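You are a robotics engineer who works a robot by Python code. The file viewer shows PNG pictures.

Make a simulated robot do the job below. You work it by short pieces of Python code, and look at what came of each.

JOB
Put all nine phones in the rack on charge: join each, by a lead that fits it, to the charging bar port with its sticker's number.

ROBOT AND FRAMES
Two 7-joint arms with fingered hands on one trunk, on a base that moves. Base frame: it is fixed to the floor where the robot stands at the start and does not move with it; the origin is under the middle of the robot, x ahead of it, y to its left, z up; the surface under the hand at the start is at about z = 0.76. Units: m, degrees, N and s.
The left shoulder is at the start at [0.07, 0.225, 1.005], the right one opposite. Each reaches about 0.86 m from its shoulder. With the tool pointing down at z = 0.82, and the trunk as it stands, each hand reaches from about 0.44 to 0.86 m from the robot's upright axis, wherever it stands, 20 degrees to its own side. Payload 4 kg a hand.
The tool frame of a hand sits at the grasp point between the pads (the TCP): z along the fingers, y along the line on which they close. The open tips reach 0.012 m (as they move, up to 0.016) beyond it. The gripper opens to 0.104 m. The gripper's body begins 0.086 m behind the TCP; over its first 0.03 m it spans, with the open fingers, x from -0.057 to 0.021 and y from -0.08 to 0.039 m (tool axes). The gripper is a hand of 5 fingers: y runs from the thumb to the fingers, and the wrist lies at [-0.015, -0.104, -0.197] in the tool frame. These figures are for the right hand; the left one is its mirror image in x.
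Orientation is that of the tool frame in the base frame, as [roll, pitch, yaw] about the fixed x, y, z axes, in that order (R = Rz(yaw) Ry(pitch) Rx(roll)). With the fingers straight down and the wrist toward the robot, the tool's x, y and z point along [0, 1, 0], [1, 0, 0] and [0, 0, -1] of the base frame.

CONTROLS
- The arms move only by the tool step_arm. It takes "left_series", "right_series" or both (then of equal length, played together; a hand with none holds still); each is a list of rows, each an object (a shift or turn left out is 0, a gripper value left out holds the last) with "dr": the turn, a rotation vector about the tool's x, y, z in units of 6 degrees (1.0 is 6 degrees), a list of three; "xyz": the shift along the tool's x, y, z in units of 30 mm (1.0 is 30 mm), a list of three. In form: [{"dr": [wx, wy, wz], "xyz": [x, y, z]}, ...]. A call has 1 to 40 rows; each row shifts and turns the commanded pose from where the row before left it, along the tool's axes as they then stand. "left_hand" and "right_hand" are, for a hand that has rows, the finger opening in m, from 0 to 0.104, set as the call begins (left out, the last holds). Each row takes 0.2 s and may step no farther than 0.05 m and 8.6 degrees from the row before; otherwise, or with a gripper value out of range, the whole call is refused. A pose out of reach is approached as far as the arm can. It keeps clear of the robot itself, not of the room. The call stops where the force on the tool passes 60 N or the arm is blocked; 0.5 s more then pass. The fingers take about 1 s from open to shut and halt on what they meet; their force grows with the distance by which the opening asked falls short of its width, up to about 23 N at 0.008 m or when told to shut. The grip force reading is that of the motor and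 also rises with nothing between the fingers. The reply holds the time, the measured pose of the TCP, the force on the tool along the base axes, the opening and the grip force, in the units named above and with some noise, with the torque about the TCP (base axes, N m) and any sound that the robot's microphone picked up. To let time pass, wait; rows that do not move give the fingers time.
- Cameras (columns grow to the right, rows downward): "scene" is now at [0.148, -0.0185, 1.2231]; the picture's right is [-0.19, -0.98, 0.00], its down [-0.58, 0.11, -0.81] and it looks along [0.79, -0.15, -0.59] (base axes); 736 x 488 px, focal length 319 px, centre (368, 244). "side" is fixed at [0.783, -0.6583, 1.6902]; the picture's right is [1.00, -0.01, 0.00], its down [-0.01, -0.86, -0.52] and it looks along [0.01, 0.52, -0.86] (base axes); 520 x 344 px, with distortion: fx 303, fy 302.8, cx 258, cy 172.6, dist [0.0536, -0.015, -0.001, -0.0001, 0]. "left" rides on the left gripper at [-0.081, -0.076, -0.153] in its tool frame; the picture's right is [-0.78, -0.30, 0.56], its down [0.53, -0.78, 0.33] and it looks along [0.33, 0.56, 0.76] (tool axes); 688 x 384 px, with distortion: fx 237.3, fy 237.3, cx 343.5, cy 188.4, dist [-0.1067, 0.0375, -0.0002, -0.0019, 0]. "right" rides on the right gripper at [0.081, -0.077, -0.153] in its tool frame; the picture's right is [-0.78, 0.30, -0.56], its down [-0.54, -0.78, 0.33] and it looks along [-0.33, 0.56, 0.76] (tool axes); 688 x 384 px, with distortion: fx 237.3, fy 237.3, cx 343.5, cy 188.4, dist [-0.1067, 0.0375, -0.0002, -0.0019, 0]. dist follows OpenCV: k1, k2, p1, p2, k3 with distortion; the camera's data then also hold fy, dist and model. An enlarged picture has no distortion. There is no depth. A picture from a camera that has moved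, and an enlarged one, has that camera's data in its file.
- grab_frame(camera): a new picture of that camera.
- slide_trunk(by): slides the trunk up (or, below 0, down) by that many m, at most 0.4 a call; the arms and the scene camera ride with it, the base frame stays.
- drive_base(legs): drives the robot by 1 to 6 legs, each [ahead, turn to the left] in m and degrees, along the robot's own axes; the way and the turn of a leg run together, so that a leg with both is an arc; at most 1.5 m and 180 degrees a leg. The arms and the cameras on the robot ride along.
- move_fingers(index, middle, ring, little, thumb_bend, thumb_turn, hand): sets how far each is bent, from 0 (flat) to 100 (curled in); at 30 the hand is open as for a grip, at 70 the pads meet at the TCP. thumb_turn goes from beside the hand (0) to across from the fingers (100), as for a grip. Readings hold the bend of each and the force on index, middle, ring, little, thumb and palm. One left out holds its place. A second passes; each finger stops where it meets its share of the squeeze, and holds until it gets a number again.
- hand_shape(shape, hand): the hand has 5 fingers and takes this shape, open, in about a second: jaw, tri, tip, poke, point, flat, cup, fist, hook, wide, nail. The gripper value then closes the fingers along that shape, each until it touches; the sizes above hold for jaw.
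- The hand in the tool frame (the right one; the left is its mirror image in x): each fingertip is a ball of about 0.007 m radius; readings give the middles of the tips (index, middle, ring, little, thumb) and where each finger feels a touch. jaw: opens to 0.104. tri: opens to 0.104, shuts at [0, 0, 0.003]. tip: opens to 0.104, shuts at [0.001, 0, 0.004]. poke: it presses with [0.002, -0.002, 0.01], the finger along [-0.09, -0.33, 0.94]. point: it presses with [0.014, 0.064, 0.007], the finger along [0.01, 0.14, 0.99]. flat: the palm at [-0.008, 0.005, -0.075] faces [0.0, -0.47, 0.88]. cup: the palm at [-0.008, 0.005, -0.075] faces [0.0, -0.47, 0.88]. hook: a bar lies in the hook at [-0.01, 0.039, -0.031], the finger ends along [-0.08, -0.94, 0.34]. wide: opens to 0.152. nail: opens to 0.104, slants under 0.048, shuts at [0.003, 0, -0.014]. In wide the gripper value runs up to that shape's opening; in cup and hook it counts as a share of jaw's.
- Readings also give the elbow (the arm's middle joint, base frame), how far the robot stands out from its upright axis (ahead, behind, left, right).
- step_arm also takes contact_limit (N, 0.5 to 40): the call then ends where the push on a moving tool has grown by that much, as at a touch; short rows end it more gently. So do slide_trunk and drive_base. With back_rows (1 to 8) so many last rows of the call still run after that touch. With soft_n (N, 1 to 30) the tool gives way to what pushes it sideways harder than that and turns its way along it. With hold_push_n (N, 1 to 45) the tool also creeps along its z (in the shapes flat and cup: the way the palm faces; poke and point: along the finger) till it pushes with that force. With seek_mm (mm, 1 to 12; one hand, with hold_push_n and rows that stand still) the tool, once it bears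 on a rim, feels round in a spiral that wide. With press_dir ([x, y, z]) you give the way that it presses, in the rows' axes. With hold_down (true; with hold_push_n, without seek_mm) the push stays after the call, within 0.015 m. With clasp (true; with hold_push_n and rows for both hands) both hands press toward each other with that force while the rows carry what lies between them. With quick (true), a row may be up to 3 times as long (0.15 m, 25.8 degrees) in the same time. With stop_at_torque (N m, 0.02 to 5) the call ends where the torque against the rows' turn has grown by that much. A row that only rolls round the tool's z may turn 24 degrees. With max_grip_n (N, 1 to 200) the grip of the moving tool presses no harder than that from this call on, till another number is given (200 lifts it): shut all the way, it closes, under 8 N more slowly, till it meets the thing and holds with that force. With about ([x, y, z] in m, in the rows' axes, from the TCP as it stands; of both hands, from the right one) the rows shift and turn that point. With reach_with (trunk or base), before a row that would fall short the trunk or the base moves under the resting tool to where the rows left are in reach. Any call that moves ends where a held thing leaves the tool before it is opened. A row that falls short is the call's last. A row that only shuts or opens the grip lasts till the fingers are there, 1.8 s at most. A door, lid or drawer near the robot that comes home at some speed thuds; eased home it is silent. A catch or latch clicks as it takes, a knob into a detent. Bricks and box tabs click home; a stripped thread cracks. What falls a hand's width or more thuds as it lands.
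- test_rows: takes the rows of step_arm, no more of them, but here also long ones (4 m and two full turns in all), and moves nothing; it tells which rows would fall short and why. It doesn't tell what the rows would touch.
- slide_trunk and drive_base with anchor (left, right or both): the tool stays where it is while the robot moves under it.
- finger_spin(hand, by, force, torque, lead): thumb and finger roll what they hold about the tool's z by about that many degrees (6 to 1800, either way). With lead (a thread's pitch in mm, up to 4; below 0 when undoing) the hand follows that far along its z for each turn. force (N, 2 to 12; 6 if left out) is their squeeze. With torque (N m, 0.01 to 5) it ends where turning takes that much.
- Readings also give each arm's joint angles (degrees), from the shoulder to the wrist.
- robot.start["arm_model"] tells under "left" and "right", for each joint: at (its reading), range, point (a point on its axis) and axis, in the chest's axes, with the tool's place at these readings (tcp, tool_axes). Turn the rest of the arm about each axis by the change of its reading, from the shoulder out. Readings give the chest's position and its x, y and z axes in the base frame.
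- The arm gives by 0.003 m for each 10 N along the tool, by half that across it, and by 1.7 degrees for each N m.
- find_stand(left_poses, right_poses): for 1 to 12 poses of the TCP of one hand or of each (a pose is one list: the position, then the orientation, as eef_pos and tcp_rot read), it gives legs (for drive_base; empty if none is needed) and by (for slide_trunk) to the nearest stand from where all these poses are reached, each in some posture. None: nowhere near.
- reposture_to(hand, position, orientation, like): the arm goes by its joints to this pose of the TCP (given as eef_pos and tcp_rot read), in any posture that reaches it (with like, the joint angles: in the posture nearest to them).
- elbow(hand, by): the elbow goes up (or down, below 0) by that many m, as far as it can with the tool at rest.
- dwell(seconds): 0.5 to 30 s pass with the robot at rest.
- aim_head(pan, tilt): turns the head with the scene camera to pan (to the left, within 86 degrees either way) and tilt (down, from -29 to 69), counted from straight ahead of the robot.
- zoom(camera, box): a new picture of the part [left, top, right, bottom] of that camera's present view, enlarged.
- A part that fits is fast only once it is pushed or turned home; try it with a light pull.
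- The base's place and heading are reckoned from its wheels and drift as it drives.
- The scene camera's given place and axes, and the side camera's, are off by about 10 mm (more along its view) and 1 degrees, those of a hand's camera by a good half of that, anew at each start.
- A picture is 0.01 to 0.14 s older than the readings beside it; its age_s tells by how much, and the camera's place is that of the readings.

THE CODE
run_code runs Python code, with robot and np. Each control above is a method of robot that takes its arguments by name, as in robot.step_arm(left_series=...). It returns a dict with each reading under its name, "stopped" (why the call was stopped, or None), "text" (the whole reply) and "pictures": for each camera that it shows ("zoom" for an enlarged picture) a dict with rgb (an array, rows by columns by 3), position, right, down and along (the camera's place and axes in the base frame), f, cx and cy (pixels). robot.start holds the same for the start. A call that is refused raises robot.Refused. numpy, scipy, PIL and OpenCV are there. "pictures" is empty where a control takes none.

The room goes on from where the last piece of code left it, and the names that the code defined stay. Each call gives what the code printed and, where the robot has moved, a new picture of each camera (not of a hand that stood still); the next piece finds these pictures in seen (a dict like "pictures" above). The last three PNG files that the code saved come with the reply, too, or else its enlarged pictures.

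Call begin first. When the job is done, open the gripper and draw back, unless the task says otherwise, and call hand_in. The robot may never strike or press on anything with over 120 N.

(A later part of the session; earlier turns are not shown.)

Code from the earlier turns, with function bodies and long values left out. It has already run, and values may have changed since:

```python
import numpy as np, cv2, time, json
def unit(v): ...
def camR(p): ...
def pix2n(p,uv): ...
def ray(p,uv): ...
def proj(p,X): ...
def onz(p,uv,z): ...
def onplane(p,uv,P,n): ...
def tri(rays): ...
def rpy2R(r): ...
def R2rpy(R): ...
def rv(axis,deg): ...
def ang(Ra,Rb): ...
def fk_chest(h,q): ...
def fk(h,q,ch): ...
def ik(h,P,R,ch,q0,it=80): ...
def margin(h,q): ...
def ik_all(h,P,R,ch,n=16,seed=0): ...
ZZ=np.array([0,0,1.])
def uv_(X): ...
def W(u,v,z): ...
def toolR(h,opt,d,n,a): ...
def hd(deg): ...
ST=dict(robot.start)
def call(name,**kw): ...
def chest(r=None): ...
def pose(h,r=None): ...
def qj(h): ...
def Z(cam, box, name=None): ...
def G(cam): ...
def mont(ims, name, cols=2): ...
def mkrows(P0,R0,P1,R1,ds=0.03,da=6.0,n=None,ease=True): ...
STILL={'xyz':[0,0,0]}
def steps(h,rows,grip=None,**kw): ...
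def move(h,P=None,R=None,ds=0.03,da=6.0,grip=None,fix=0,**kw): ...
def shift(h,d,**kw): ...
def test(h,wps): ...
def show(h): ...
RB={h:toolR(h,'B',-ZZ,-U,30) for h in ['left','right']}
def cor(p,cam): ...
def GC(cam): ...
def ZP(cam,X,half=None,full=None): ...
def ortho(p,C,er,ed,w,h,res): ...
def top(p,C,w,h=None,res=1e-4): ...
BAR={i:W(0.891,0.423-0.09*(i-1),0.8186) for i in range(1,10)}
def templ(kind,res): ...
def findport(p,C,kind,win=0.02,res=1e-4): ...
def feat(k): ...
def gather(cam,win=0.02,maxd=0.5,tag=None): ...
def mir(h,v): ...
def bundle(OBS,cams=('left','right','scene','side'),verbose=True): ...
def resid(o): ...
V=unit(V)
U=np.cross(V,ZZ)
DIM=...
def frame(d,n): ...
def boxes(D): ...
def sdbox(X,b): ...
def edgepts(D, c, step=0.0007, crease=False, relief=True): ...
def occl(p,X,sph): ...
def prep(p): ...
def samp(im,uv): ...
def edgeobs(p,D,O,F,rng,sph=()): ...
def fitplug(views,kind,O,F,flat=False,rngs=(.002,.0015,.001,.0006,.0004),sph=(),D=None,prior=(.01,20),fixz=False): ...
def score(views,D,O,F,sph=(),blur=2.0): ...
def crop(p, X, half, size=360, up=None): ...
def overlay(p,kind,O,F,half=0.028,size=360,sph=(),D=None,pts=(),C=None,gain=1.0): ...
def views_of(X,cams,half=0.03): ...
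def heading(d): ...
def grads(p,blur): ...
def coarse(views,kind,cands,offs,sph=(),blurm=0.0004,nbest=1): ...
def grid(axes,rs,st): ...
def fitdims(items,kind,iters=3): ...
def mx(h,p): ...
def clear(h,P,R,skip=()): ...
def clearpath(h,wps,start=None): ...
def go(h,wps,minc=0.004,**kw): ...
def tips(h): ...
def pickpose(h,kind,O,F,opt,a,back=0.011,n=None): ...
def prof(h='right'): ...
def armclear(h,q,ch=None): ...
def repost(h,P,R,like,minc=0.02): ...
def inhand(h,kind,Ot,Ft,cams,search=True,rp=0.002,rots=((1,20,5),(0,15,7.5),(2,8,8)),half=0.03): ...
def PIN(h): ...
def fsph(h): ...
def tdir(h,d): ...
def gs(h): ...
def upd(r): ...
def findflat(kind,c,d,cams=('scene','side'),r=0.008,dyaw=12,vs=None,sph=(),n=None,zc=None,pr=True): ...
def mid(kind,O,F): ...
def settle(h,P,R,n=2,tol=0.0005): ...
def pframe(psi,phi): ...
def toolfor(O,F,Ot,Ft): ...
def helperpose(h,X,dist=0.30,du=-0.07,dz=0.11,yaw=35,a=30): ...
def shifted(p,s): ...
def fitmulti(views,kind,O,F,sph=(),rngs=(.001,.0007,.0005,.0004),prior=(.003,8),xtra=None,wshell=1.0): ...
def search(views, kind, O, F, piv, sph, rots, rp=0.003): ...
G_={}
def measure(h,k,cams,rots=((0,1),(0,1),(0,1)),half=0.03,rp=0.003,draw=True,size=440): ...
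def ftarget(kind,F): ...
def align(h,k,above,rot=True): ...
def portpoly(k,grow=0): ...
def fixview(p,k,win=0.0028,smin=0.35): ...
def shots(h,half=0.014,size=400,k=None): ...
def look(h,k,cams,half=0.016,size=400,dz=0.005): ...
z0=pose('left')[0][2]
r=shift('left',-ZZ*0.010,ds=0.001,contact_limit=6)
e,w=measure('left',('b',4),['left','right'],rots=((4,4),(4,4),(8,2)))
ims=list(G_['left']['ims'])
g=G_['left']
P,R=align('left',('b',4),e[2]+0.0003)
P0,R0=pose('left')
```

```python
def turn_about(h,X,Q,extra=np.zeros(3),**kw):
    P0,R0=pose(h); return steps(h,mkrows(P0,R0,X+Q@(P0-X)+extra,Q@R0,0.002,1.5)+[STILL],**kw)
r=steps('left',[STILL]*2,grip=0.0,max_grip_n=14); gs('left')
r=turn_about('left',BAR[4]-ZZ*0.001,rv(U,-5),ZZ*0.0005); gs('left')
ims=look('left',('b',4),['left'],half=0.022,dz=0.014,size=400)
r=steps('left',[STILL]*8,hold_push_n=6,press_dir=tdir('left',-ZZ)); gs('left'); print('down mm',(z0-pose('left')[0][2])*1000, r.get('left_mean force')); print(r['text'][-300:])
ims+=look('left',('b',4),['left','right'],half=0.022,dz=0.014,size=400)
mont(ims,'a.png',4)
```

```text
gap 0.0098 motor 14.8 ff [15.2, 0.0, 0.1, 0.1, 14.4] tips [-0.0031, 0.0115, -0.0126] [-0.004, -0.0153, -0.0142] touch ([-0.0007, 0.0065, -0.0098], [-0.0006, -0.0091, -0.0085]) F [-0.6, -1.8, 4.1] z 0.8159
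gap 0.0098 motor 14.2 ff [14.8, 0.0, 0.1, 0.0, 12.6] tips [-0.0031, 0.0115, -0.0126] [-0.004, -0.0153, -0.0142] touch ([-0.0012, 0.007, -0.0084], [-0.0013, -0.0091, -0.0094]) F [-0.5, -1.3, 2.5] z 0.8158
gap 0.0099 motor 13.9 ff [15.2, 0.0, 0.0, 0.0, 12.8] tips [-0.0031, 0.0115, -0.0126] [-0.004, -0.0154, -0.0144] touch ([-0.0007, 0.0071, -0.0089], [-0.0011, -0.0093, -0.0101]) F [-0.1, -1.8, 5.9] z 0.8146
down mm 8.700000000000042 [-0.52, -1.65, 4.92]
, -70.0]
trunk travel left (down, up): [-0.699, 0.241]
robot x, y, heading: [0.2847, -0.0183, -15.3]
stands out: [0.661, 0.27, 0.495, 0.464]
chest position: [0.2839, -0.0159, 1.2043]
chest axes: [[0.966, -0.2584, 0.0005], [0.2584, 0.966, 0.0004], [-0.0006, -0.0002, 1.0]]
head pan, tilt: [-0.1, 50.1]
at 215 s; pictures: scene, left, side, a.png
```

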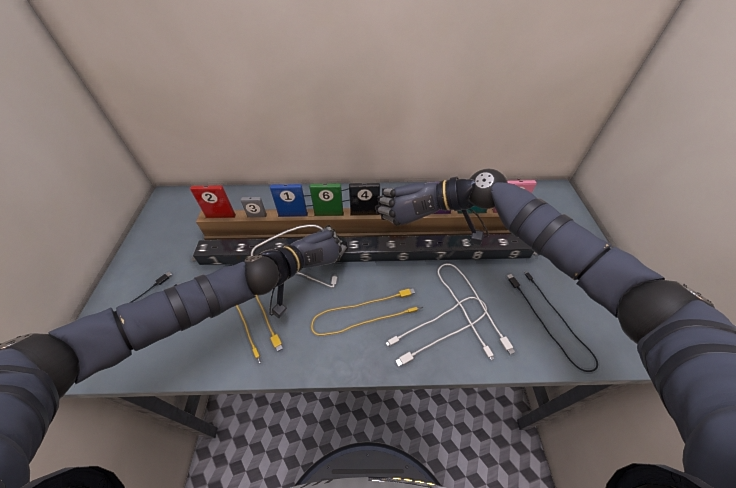

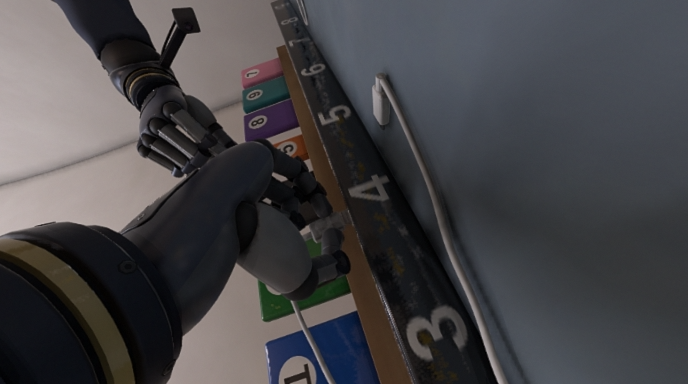

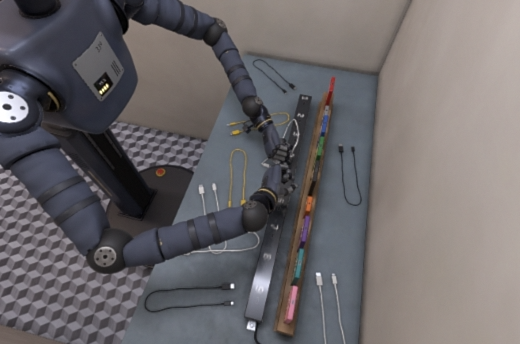

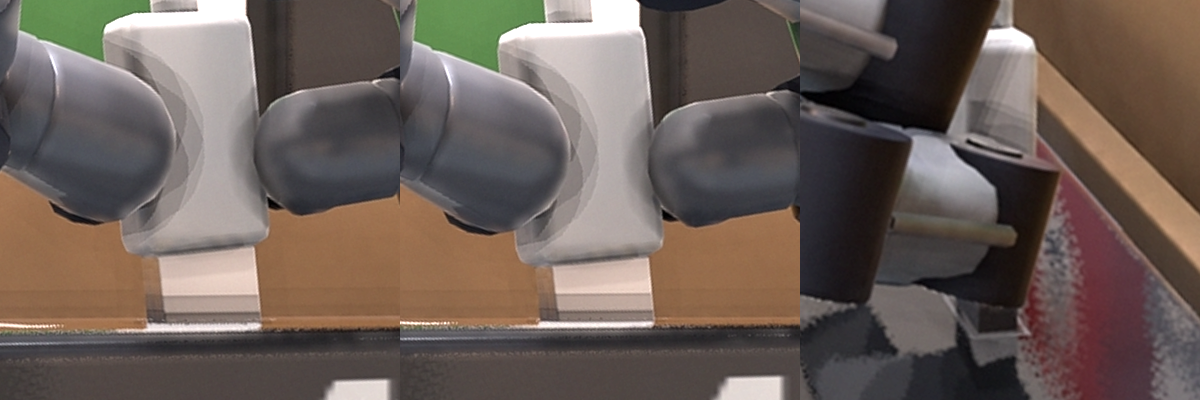

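```python
P0,R0=pose('left')
r=steps('left',mkrows(P0,R0,P0-V*0.0012,R0,n=2)+[STILL]*4,hold_push_n=6,press_dir=tdir('left',-ZZ)); print('down mm',(z0-pose('left')[0][2])*1000, uv_(r.get('left_mean force')))
ims=look('left',('b',4),['left'],half=0.022,dz=0.014,size=400)
for f in [9,12]:
    r=steps('left',[STILL]*8,hold_push_n=f,press_dir=tdir('left',-ZZ)); gs('left'); print('down mm',(z0-pose('left')[0][2])*1000, uv_(r.get('left_mean force')),[k for k in r if k not in robot.start])
    ims+=look('left',('b',4),['left'],half=0.022,dz=0.014,size=400)
ims+=look('left',('b',4),['right'],half=0.022,dz=0.014,size=400)
mont(ims,'a.png',4)
```

```text
down mm 9.800000000000031 [-0.0605 -0.0874  5.7   ]
gap 0.0096 motor 14.1 ff [13.9, 0.1, 0.1, 0.1, 13.1] tips [-0.0031, 0.0115, -0.0126] [-0.0033, -0.015, -0.0138] touch ([-0.0001, 0.0074, -0.0089], [-0.0008, -0.0089, -0.0099]) F [-0.8, -0.4, 7.3] z 0.8119
down mm 11.400000000000077 [-0.2398 -0.1944  7.69  ] ['left_mean force', 'left_touch', 'right_mean force', "left joints allow a turn about the tool's z of"]
gap 0.0101 motor 14.7 ff [15.3, 0.0, 0.0, 0.0, 13.5] tips [-0.0033, 0.0118, -0.0147] [-0.0024, -0.0143, -0.0162] touch ([-0.0007, 0.0069, -0.0099], [0.0006, -0.0084, -0.0112]) F [-1.2, -1.1, 9.5] z 0.8072
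down mm 16.1 [-0.9204 -0.8091  9.38  ] ['left_mean force', 'left_touch', 'right_mean force', "left joints allow a turn about the tool's z of"]
at 221 s; pictures: scene, left, side, a.png
```

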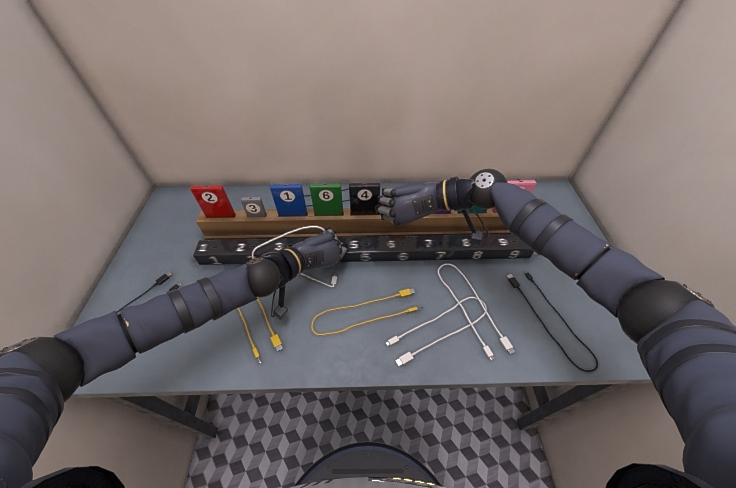

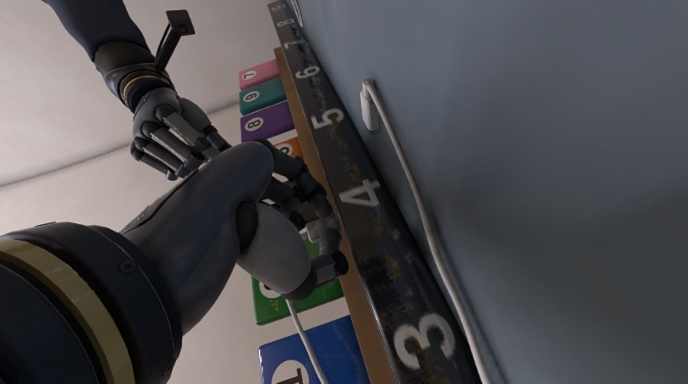

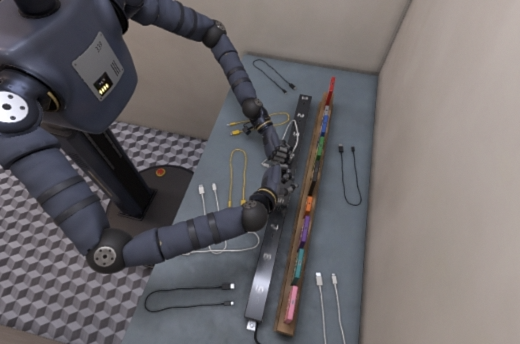

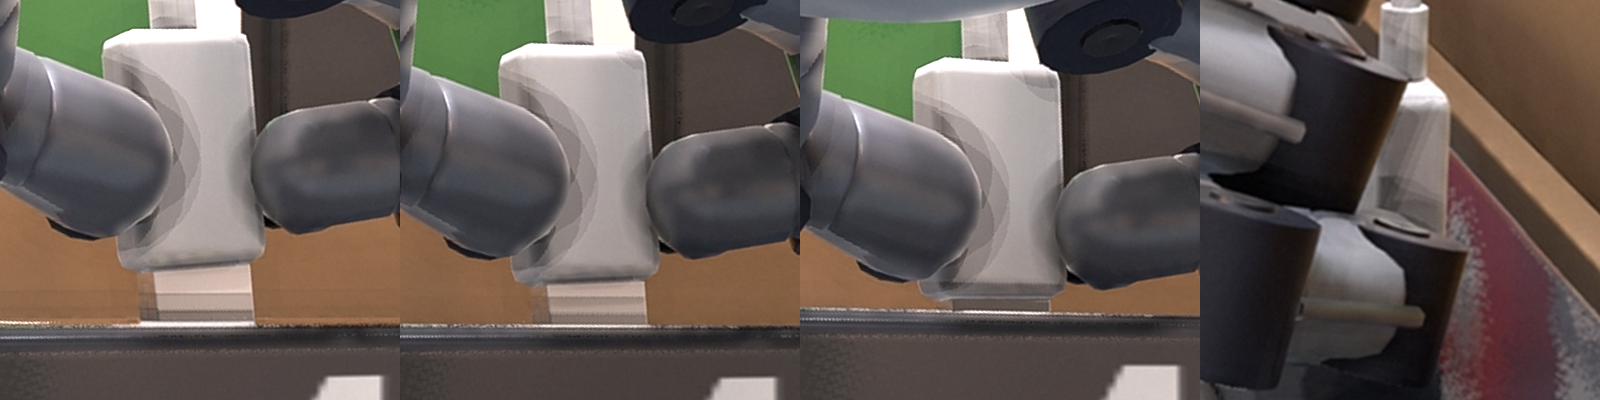

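```python
ims=[]
for f in [12,14]:
    r=steps('left',[STILL]*8,hold_push_n=f,press_dir=tdir('left',-ZZ),max_grip_n=18); gs('left'); print('down mm',(z0-pose('left')[0][2])*1000, uv_(r.get('left_mean force')),[(k,r[k]) for k in r if k not in robot.start and 'force' not in k and 'touch' not in k])
    ims+=look('left',('b',4),['left','right'],half=0.022,dz=0.01,size=400)
mont(ims,'a.png',4)
```

```text
gap 0.0102 motor 17.7 ff [17.6, 0.0, 0.0, 0.0, 17.6] tips [-0.0033, 0.0118, -0.0147] [-0.0024, -0.0143, -0.0162] touch ([0.0003, 0.0073, -0.0101], [0.0007, -0.0091, -0.0091]) F [-2.0, -0.3, 12.6] z 0.8048
down mm 18.50000000000007 [-1.383  -1.2245 10.15  ] [("left joints allow a turn about the tool's z of", [220.0, -80.0]), ('heard', 'snap')]
gap 0.0102 motor 17.8 ff [18.6, 0.1, 0.1, 0.0, 18.6] tips [-0.0033, 0.0118, -0.0147] [-0.0024, -0.0143, -0.0162] touch ([0.0001, 0.0079, -0.0089], [-0.0005, -0.0089, -0.0102]) F [-1.8, 0.4, 15.0] z 0.8043
down mm 19.000000000000018 [-2.1996 -0.1101 13.23  ] [("left joints allow a turn about the tool's z of", [220.0, -80.0])]
at 225 s; pictures: scene, side, a.png
```

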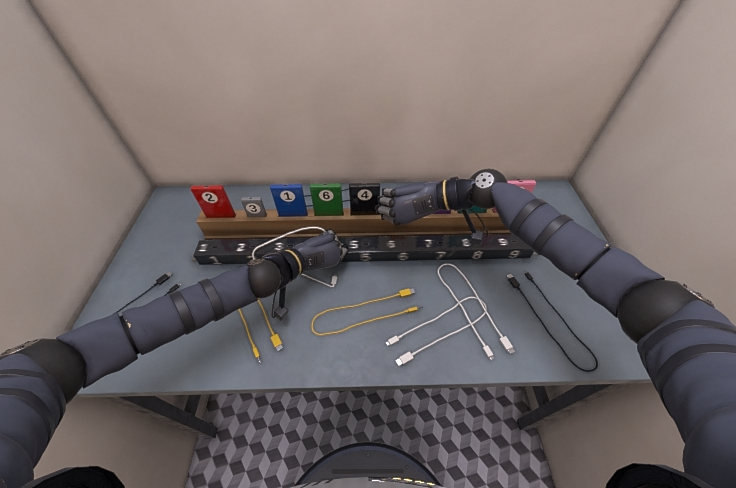

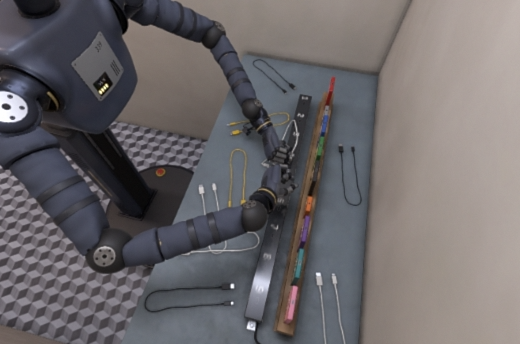

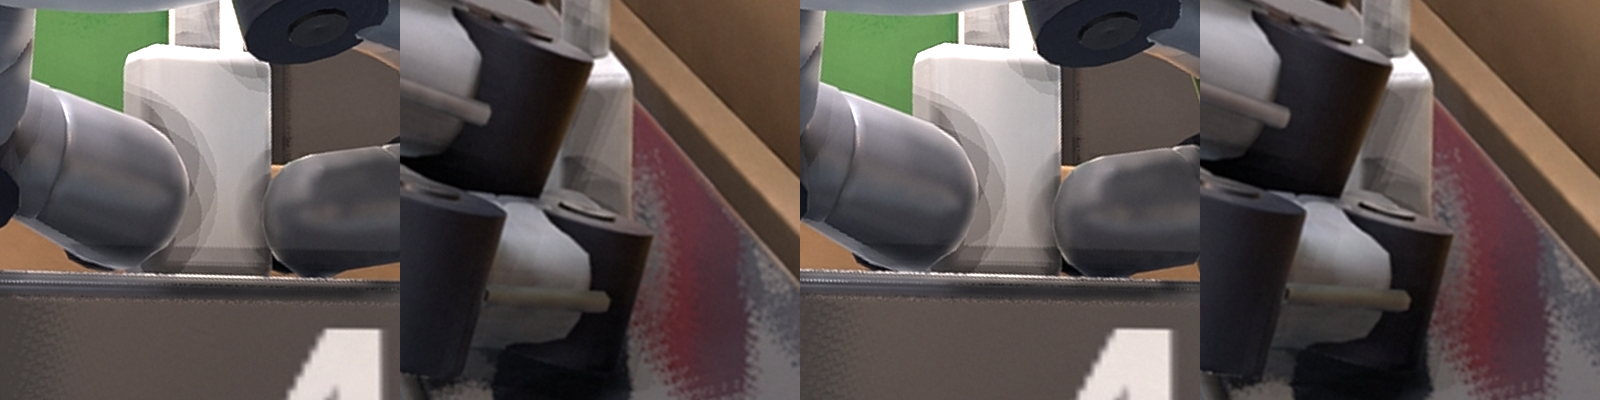

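```python
r=steps('left',[STILL]*3); print(r.get('left_mean force'))
r=shift('left',ZZ*0.002); r=steps('left',[STILL]*3); print(r.get('left_mean force'))
r=steps('left',[STILL]*4,grip=0.034); gs('left')
r=shift('left',-U*0.04+ZZ*0.012,ds=0.008,contact_limit=4)
r=shift('left',-U*0.06+ZZ*0.06,ds=0.015); show('left')
ims=look('left',('b',4),['left','right','scene'],half=0.022,dz=0.01,size=400)
P,R=pose('right'); go('right',[(P+ZZ*0.06-U*0.05-V*0.05,R),(W(0.80,-0.15,1.0),RB['right'])])
X=W(0.82,0.16,0.78); ims2=[crop(p,X,0.14,600)['rgb'] for p in views_of(X,['scene','side'],0.15)]
mont(ims,'a.png',4); mont(ims2,'b.png')
```

```text
[-2.04, 0.7, 14.73]
[-2.29, -0.33, 9.74]
gap 0.0336 motor 0.2 ff [0.1, 0.1, 0.0, 0.0, 0.0] tips [-0.0019, 0.0236, -0.0125] [-0.0019, -0.025, -0.0146] touch None F [-0.2, -0.2, -0.6] z 0.8055
STOPPED: stopped in row 2 (left hand): the force on the tool changed by as much as was asked; the commanded pose now lies on the row's line, as far along as the tool got
left uvz [0.8361 0.1407 0.859 ] q [ 36.   47.2 -70.  110.4  -5.8 -22.6 -13.4] elbow [0.5033 0.5047 1.016 ] F [0.5, -0.2, -0.2] gap 0.0337 ff [0.0, 0.0, 0.1, 0.0, 0.0, 0.1] chest z 1.2043
at 235 s; pictures: scene, right, left, side, a.png, b.png
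```

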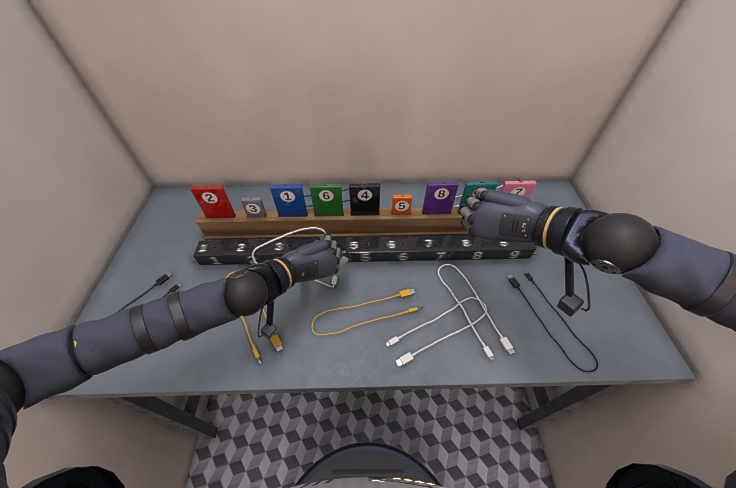

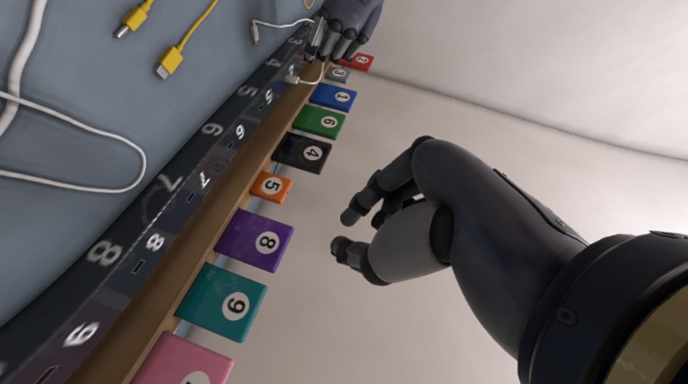

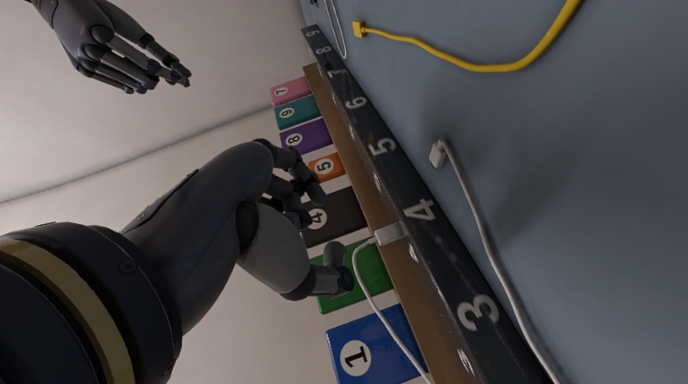

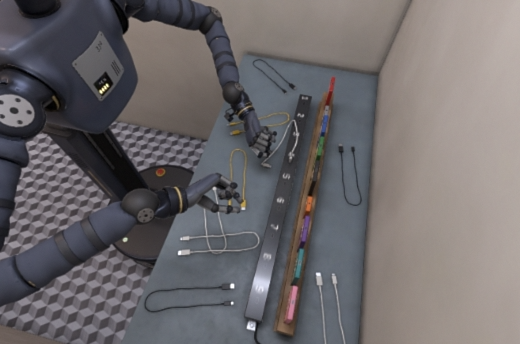

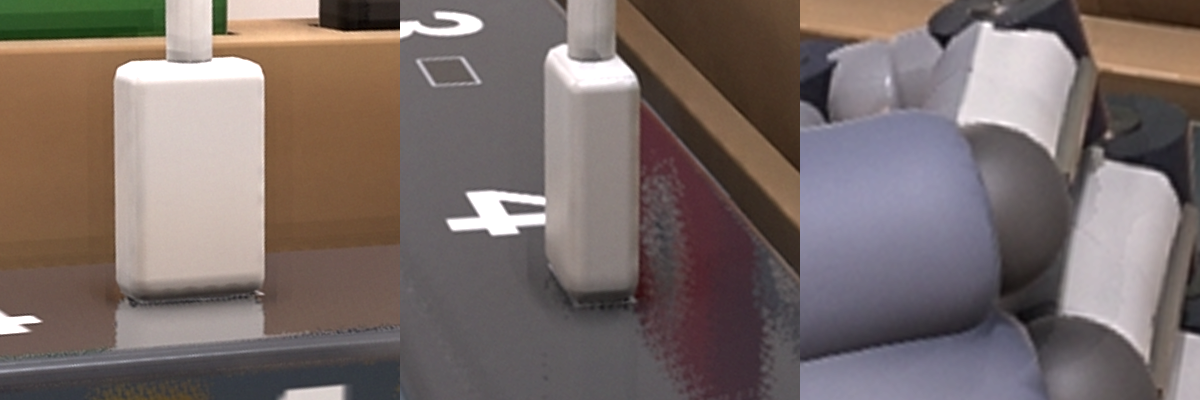

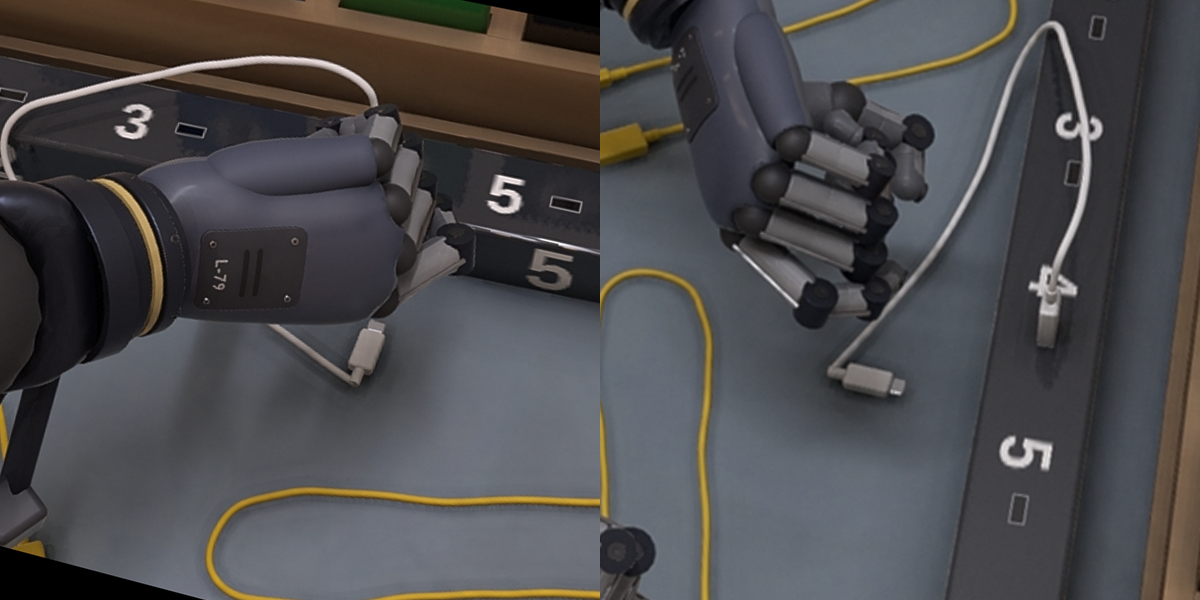

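```python
lib19=r'''
def tmap(cam,u0,u1,v0,v1,res=4e-4,z=0.764,p=None,gain=1.2):
    C=W((u0+u1)/2,(v0+v1)/2,z); p=p or ZP(cam,C,max((u1-u0)*0.55,(v1-v0)*(0.4 if cam=='scene' else 0.55)))
    im=np.clip(top(p,C,v1-v0,u1-u0,res)*gain,0,255).astype(np.uint8); st=0.05 if max(u1-u0,v1-v0)>0.25 else 0.02
    for u in np.arange(np.ceil(u0/st)*st,u1,st):
        y=int((u1-u)/res); cv2.putText(im,'%.2f'%u,(2,y+4),0,0.4,(255,255,0),1,cv2.LINE_AA)
        for v in np.arange(np.ceil(v0/st)*st,v1,st): cv2.drawMarker(im,(int((v1-v)/res),y),(0,255,0),cv2.MARKER_CROSS,5,1)
    for v in np.arange(np.ceil(v0/st)*st,v1,st): cv2.putText(im,'%.2f'%v,(int((v1-v)/res)-15,im.shape[0]-4),0,0.4,(255,255,0),1,cv2.LINE_AA)
    return im
def Rpick(h,psi,a=25): return toolR(h,'B',hd(psi),ZZ,a)
def yawpath(h,psi0,psi1,P0,P1,a=25):
    # psi in the hand's own sense: left 0..-180 (and beyond), right 0..180
    n=max(1,int(np.ceil(abs(psi1-psi0)/70)))
    return [(P0+(P1-P0)*i/n,Rpick(h,psi0+(psi1-psi0)*i/n,a)) for i in range(1,n+1)]
def psi_of(h,deg):
    if h=='right': return (deg+60)%360-60
    return (deg+300)%360-300
'''
open('lib19.py','w').write(lib19); exec(lib19)
go('left',[(W(0.78,0.22,0.92),Rpick('left',-150)),(W(0.76,0.26,0.92),Rpick('left',-90))])
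mont([tmap(c,0.72,0.90,0.04,0.24,3e-4) for c in ['scene','side']],'a.png')
```

```text
at 241 s; pictures: scene, left, side, a.png
```

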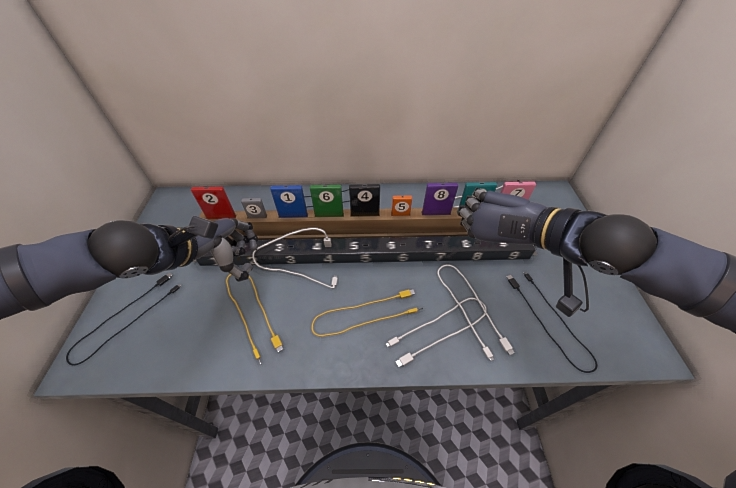

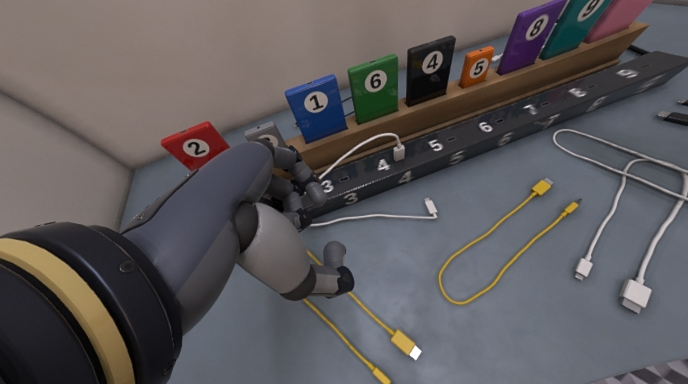

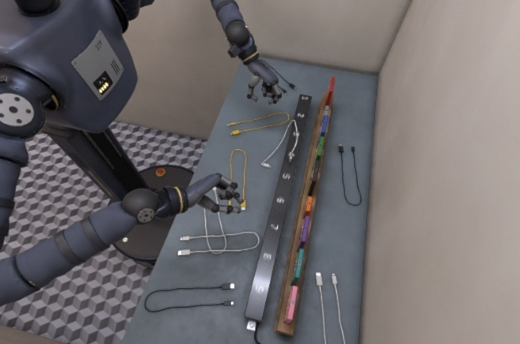

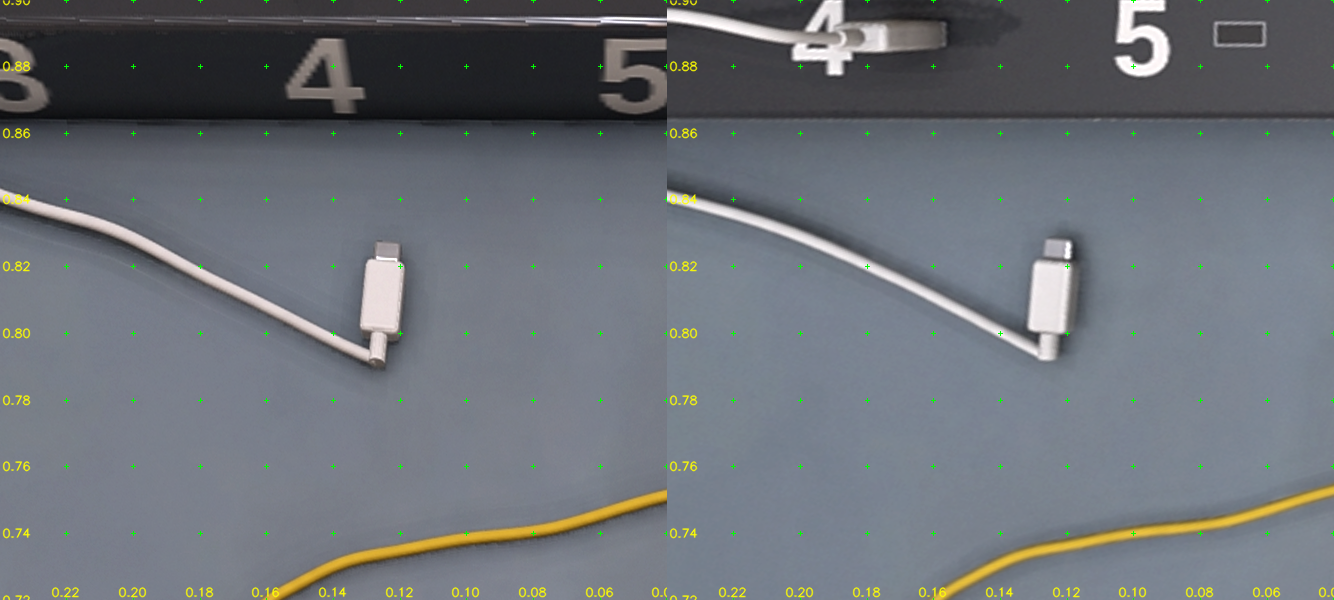

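```python
lib20=r'''
def fz(h,n=3):
    r=steps(h,[STILL]*n); return uv_(r[h+'_mean force'])
def hover(h,kind,O,F,a=20,back=0.013,gap=None,slide=0.0,hz=0.014):
    D=DIM[kind]; gap=gap or D['W']+0.010
    if ST[h+'_shape']!='nail': call('hand_shape',shape='nail',hand=h)
    steps(h,[STILL]*3,grip=gap)
    P,R=pickpose(h,kind,O,F,'B',a,back-slide); P0,R0=pose(h)
    go(h,[(P+ZZ*max(0.07,min(0.12,P0[2]-P[2])),R),(P+ZZ*hz,R)],minc=0.002)
    O,F,vs=findflat(kind,mid(kind,O,F),F[:,0],cams=[h],r=0.004,dyaw=8,sph=fsph(h))
    G_[h]=dict(kind=kind,Ow=O,Fw=F,a=a,back=back,slide=slide)
    return [overlay(vs[0],kind,O,F,0.035,400,pts=tips(h)[[0,4]])]
def grab(h,lift=0.008,force=23):
    g=G_[h]; kind=g['kind']; O,F=g['Ow'],g['Fw']
    P,R=pickpose(h,kind,O,F,'B',g['a'],g['back']-g['slide']); settle(h,P+ZZ*0.008,R)
    a={h+'_series':mkrows(P+ZZ*0.008,R,P-ZZ*0.006,R,0.002,ease=False)}; r=call('step_arm',contact_limit=2.5,**a)
    zt=tips(h)[[0,4],2]; print('touch',bool(r['stopped']),'tip z',zt,r[h+'_finger forces'])
    if zt.mean()>0.7715 or max(r[h+'_finger forces'][1:4])>0.6: print('LANDED HIGH'); return [crop(ZP(h,O,0.035),O,0.035,400)['rgb']]
    if g['slide']:
        shift(h,ZZ*0.0007); shift(h,-F[:,0]*g['slide'],ds=0.004); gs(h)
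    ims=[crop(ZP(h,O,0.035),O,0.035,400)['rgb']]
    r=steps(h,[STILL]*7,grip=0.0,max_grip_n=5,hold_push_n=3,press_dir=tdir(h,-ZZ)); gs(h)
    P0,R0=pose(h); g.update(Ot=R0.T@(O-P0),Ft=R0.T@F,off=np.zeros(3)); g['Ot'][1]=np.array(ST[h+'_fingertips'])[[0,4],1].mean()
    shift(h,ZZ*lift,ds=0.004); gs(h)
    return ims+firm(h)
def firm(h,target=9.5):
    m=5
    for i in range(5):
        f=max(ST[h+'_grip_force'],1.0)
        if f>target*0.88 or m>=23: break
        m=min(23,m*min(1.6,target/f)); steps(h,[STILL]*4,grip=0.0,max_grip_n=float(m))
    G_[h]['mg']=m; print('max_grip',round(m,1),end=' '); gs(h)
    return own(h)
def own(h,rots=((0,1),(8,4),(8,4)),half=0.026):
    g=G_[h]; kind=g['kind']; P,R=pose(h); O=P+R@g['Ot']; F=R@g['Ft']; sph=fsph(h); p=ZP(h,O-F[:,0]*0.006,0.03); p['sig']=0.00005
    ym=np.array(ST[h+'_fingertips'])[[0,4],1].mean()
    O,F=search([p],kind,O,F,P+R@PIN(h),sph,rots,0.004)
    def xtra(o,f):
        pin=f.T@(P+R@(PIN(h)+np.array([0,ym,0]))-o); return np.array([pin[1]/0.0007,(pin[2]-(0.0085-DIM[kind]['T']/2))/0.002,(R[:,1]@f[:,2])/np.radians(4)])
    O,F,vs,q,S=fitmulti([p],kind,O,F,sph,xtra=xtra)
    g.update(Ot=R.T@(O-P),Ft=R.T@F,off=np.zeros(3)); Ft=g['Ft']
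    print('own',q,'pinch',np.round(Ft.T@(PIN(h)-g['Ot'])*1000,1),'tilt a',round(np.degrees(np.arctan2(Ft[2,0],abs(Ft[0,0]))),1),'skew',round(np.degrees(Ft[1,0]),1),'roll',round(np.degrees(Ft[1,2]),1))
    return [overlay(vs[0],kind,O,F,half,400,sph=sph,gain=1.3)]
'''
open('lib20.py','w').write(lib20); exec(lib20)
O,F,vs=findflat('C',W(0.8105,0.1245,0),hd(-5),r=0.004,dyaw=8)
ims=hover('left','C',O,F,a=20,slide=0.014); show('left')
ims+=grab('left')
mont(ims,'a.png',4)
```

```text
C score 0.56 mid [0.8111 0.1255 0.7612] hd -2.9 [(148, 0.51), (133, 0.41)]
C score 0.7 mid [0.8115 0.1253 0.7627] hd -5.3 [(62, 0.92)]
left uvz [0.8266 0.1232 0.7656] q [  62.     7.9  -98.6   75.3   37.4 -103.5  169. ] elbow [0.6425 0.2979 1.048 ] F [0.1, 0.6, -0.7] gap 0.0226 ff [0.0, 0.0, 0.0, 0.0, 0.1, 0.0] chest z 1.2063
touch True tip z [0.7675 0.7686] [0.0, 0.1, 0.0, 0.0, 1.5, 0.1]
gap 0.0228 motor 0.1 ff [0.0, 0.1, 0.1, 0.0, 0.0] tips [-0.0022, 0.0179, -0.0138] [-0.0032, -0.019, -0.014] touch None F [0.1, -0.7, 0.3] z 0.7548
gap 0.0086 motor 5.0 ff [4.5, 0.1, 0.0, 0.0, 5.4] tips [-0.0032, 0.0114, -0.0135] [-0.003, -0.0138, -0.0154] touch ([-0.0059, 0.006, -0.0077], [0.0013, -0.0073, -0.0099]) F [-0.1, 0.6, 2.7] z 0.7541
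gap 0.0075 motor 4.5 ff [3.5, 0.1, 0.0, 0.1, 3.9] tips [-0.0041, 0.01, -0.0129] [-0.0014, -0.0135, -0.0154] touch ([-0.0009, 0.0043, -0.0071], [0.0007, -0.0078, -0.0083]) F [-0.4, 0.4, 0.6] z 0.7598
max_grip 10.0 gap 0.0055 motor 10.0 ff [8.0, 0.0, 0.0, 0.1, 8.8] tips [-0.0043, 0.0087, -0.0131] [-0.0014, -0.0135, -0.0154] touch ([0.0, 0.0037, -0.0072], [0.0016, -0.0086, -0.0085]) F [0.2, 0.1, 0.8] z 0.7598
own [(82, 0.93)] pinch [-9.4  2.4  6.4] tilt a 26.6 skew 5.3 roll -0.3
at 258 s; pictures: scene, left, side, a.png
```

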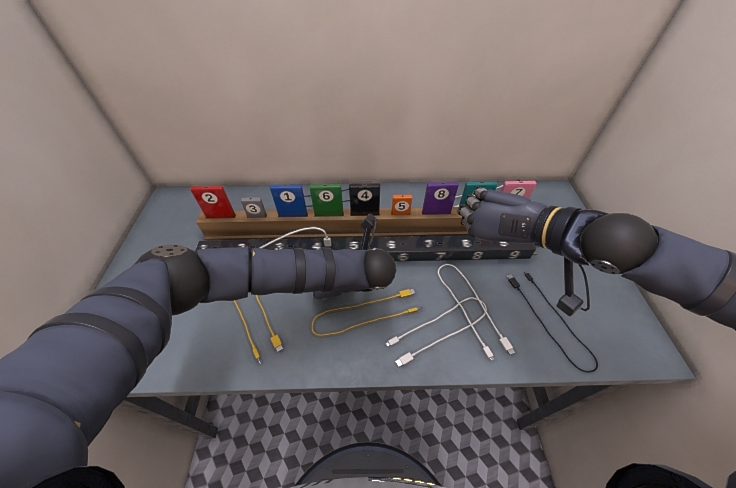

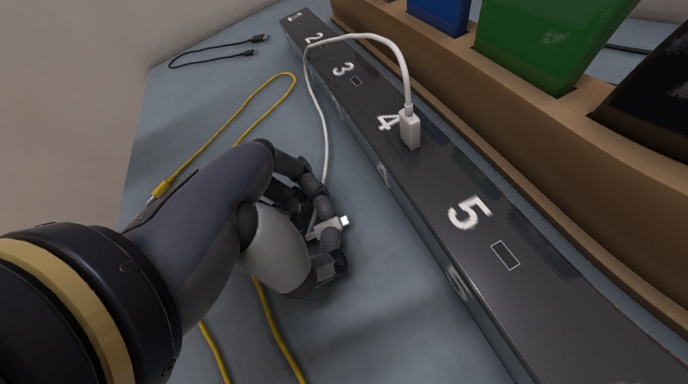

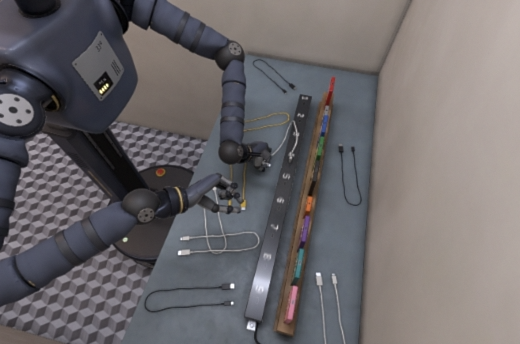

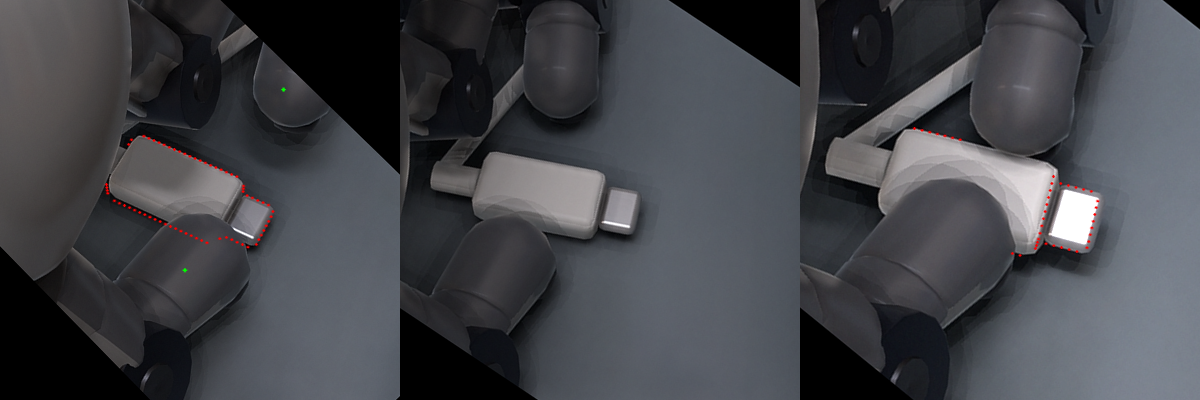

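```python
lib21=r'''
def putdown(h):
    g=G_[h]; steps(h,[STILL]*2,grip=0.0,max_grip_n=6)
    P,R=pose(h); a={h+'_series':mkrows(P,R,P-ZZ*0.012,R,0.002,ease=False)}; call('step_arm',contact_limit=2.0,**a)
    P,R=pose(h); O,F=P+R@g['Ot'],R@g['Ft']
    steps(h,[STILL]*4,grip=DIM[g['kind']]['W']+0.011); shift(h,ZZ*0.012); d=F[:,0].copy(); d[2]=0
    O,F,vs=findflat(g['kind'],mid(g['kind'],O,F),unit(d),cams=[h],r=0.005,dyaw=16,sph=fsph(h)); g.update(Ow=O,Fw=F)
    return [overlay(vs[0],g['kind'],O,F,0.035,400,pts=tips(h)[[0,4]])]
'''
open('lib21.py','w').write(lib21); exec(lib21)
ims=putdown('left')
G_['left'].update(slide=0,back=0.014)
ims+=grab('left')
mont(ims,'a.png',4)
```

```text
C score 0.72 mid [0.8082 0.1256 0.7627] hd -2.9 [(92, 0.87)]
touch True tip z [0.7693 0.7687] [0.1, 0.1, 0.0, 0.0, 0.0, 0.2]
gap 0.0084 motor 5.6 ff [4.8, 0.1, 0.1, 0.1, 4.7] tips [-0.0038, 0.01, -0.014] [-0.0029, -0.0115, -0.0151] touch ([-0.0049, 0.0051, -0.0087], [0.0006, -0.0077, -0.0086]) F [0.5, 0.4, 2.1] z 0.7549
gap 0.008 motor 5.2 ff [3.7, 0.1, 0.0, 0.0, 3.9] tips [-0.0038, 0.01, -0.014] [-0.0029, -0.0115, -0.0151] touch ([-0.0007, 0.004, -0.0092], [0.0012, -0.0084, -0.0085]) F [-0.4, 0.5, -0.1] z 0.7627
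max_grip 20.5 gap 0.0056 motor 9.4 ff [7.9, 0.0, 0.1, 0.0, 8.1] tips [-0.0054, 0.0091, -0.0135] [-0.0018, -0.0123, -0.0155] touch ([-0.001, 0.0041, -0.0073], [0.0008, -0.0079, -0.0093]) F [0.0, 0.0, -0.2] z 0.7627
own [(101, 0.83)] pinch [-13.5   1.8   7.6] tilt a 33.0 skew 3.9 roll 2.8
at 271 s; pictures: scene, left, side, a.png
```

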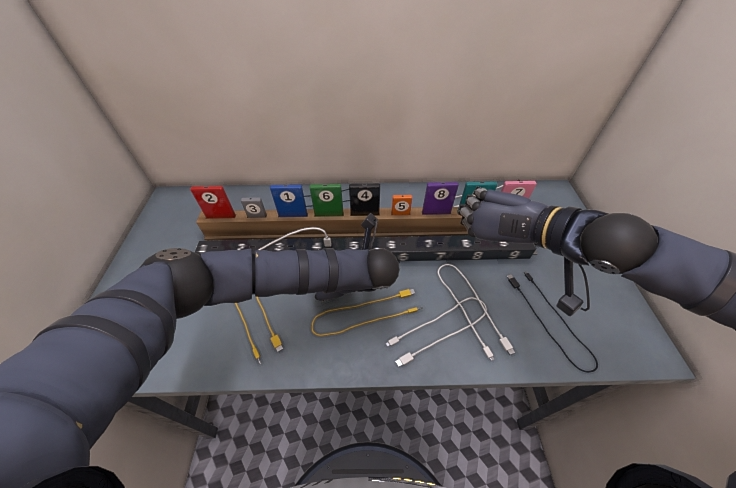

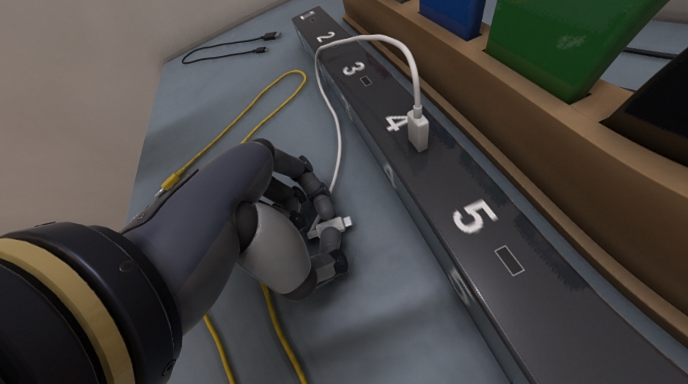

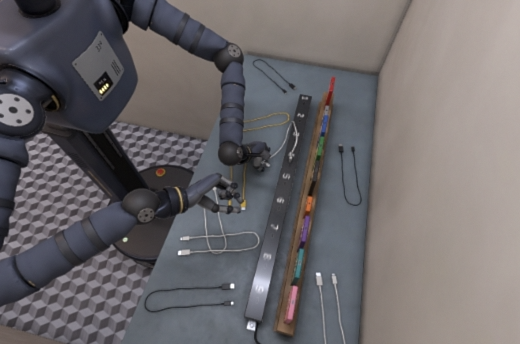

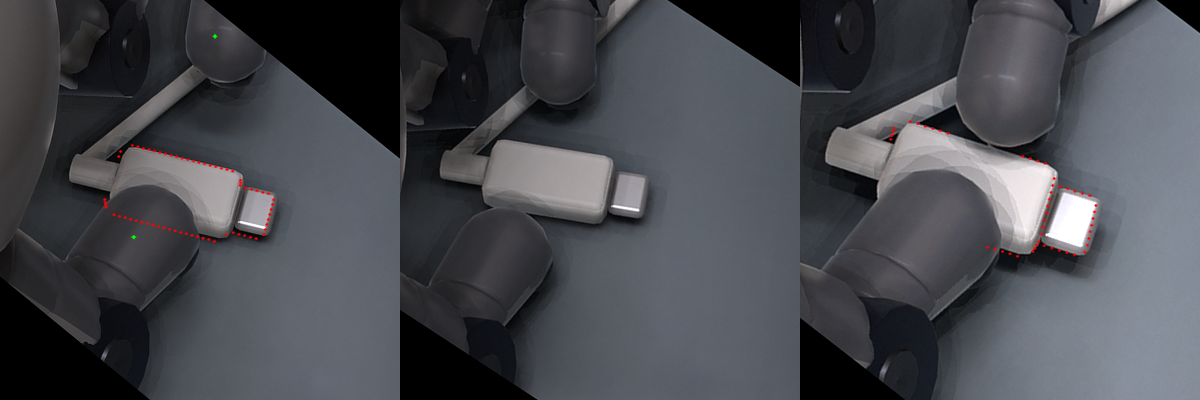

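```python
h='left'; g=G_[h]
Ftn=toolR(h,'B',U,ZZ,22).T@frame(U,ZZ); k=('p',4); C=feat(k)[0]
wps=[toolfor(W(0.815,0.125,0.86),pframe(-4,0),g['Ot'],Ftn),toolfor(W(0.81,0.115,0.92),pframe(-60,10),g['Ot'],Ftn),toolfor(W(0.85,0.09,0.96),pframe(-120,40),g['Ot'],Ftn),toolfor(W(0.92,0.055,0.965),pframe(-180,90),g['Ot'],Ftn),toolfor(C+ZZ*0.03,pframe(-180,90),g['Ot'],Ftn)]
go(h,wps,ds=0.02,da=5); show(h); gs(h)
Ph,Rh=helperpose('right',C,du=-0.04,dz=0.07); print(uv_(Ph))
go('right',[(Ph+ZZ*0.03-V*0.02,Rh),(Ph,Rh)]); show('right')
measure(h,k,['left','right'],rots=((8,4),(12,4),(8,4)))
mont(g['ims']+shots(h,k=k)[0::2],'a.png',4)
```

```text
left uvz [0.9804 0.0473 0.9548] q [  89.2   23.6 -117.8   86.5  -19.   -24.5   43.9] elbow [0.6629 0.3899 1.1927] F [0.3, 0.1, -0.6] gap 0.0045 ff [9.2, 0.1, 0.0, 0.0, 9.3, 0.0] chest z 1.2034
gap 0.0045 motor 9.2 ff [9.2, 0.1, 0.0, 0.0, 9.3] tips [-0.0034, 0.0089, -0.0128] [-0.0035, -0.0131, -0.0137] touch ([0.0008, 0.0036, -0.0069], [0.0008, -0.0081, -0.0072]) F [0.3, 0.1, -0.6] z 0.9548
[ 1.0336 -0.0892  0.9813]
right uvz [ 1.0338 -0.0881  0.9803] q [  71.2   19.1  -53.1   28.4  121.6  -73.4 -156. ] elbow [ 0.65   -0.2677  1.1137] F [0.4, -0.1, -0.2] gap 0.0105 ff [0.0, 0.0, 0.0, 0.0, 0.0, 0.1] chest z 1.2068
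tip-port mm [ 0.41  0.68 21.96] rot uvz [-2.7 -2.4 -5.8] [(79, 0.77), (101, 0.98)] [(0.71, [-0.1, 0.0, -0.8]), (0.85, [1.4, -0.3, -0.5])] S [[-0.0, 0.0], [-0.0, -0.0]] pinch [-11.8   4.    9.3]
at 286 s; pictures: scene, right, left, side, a.png
```

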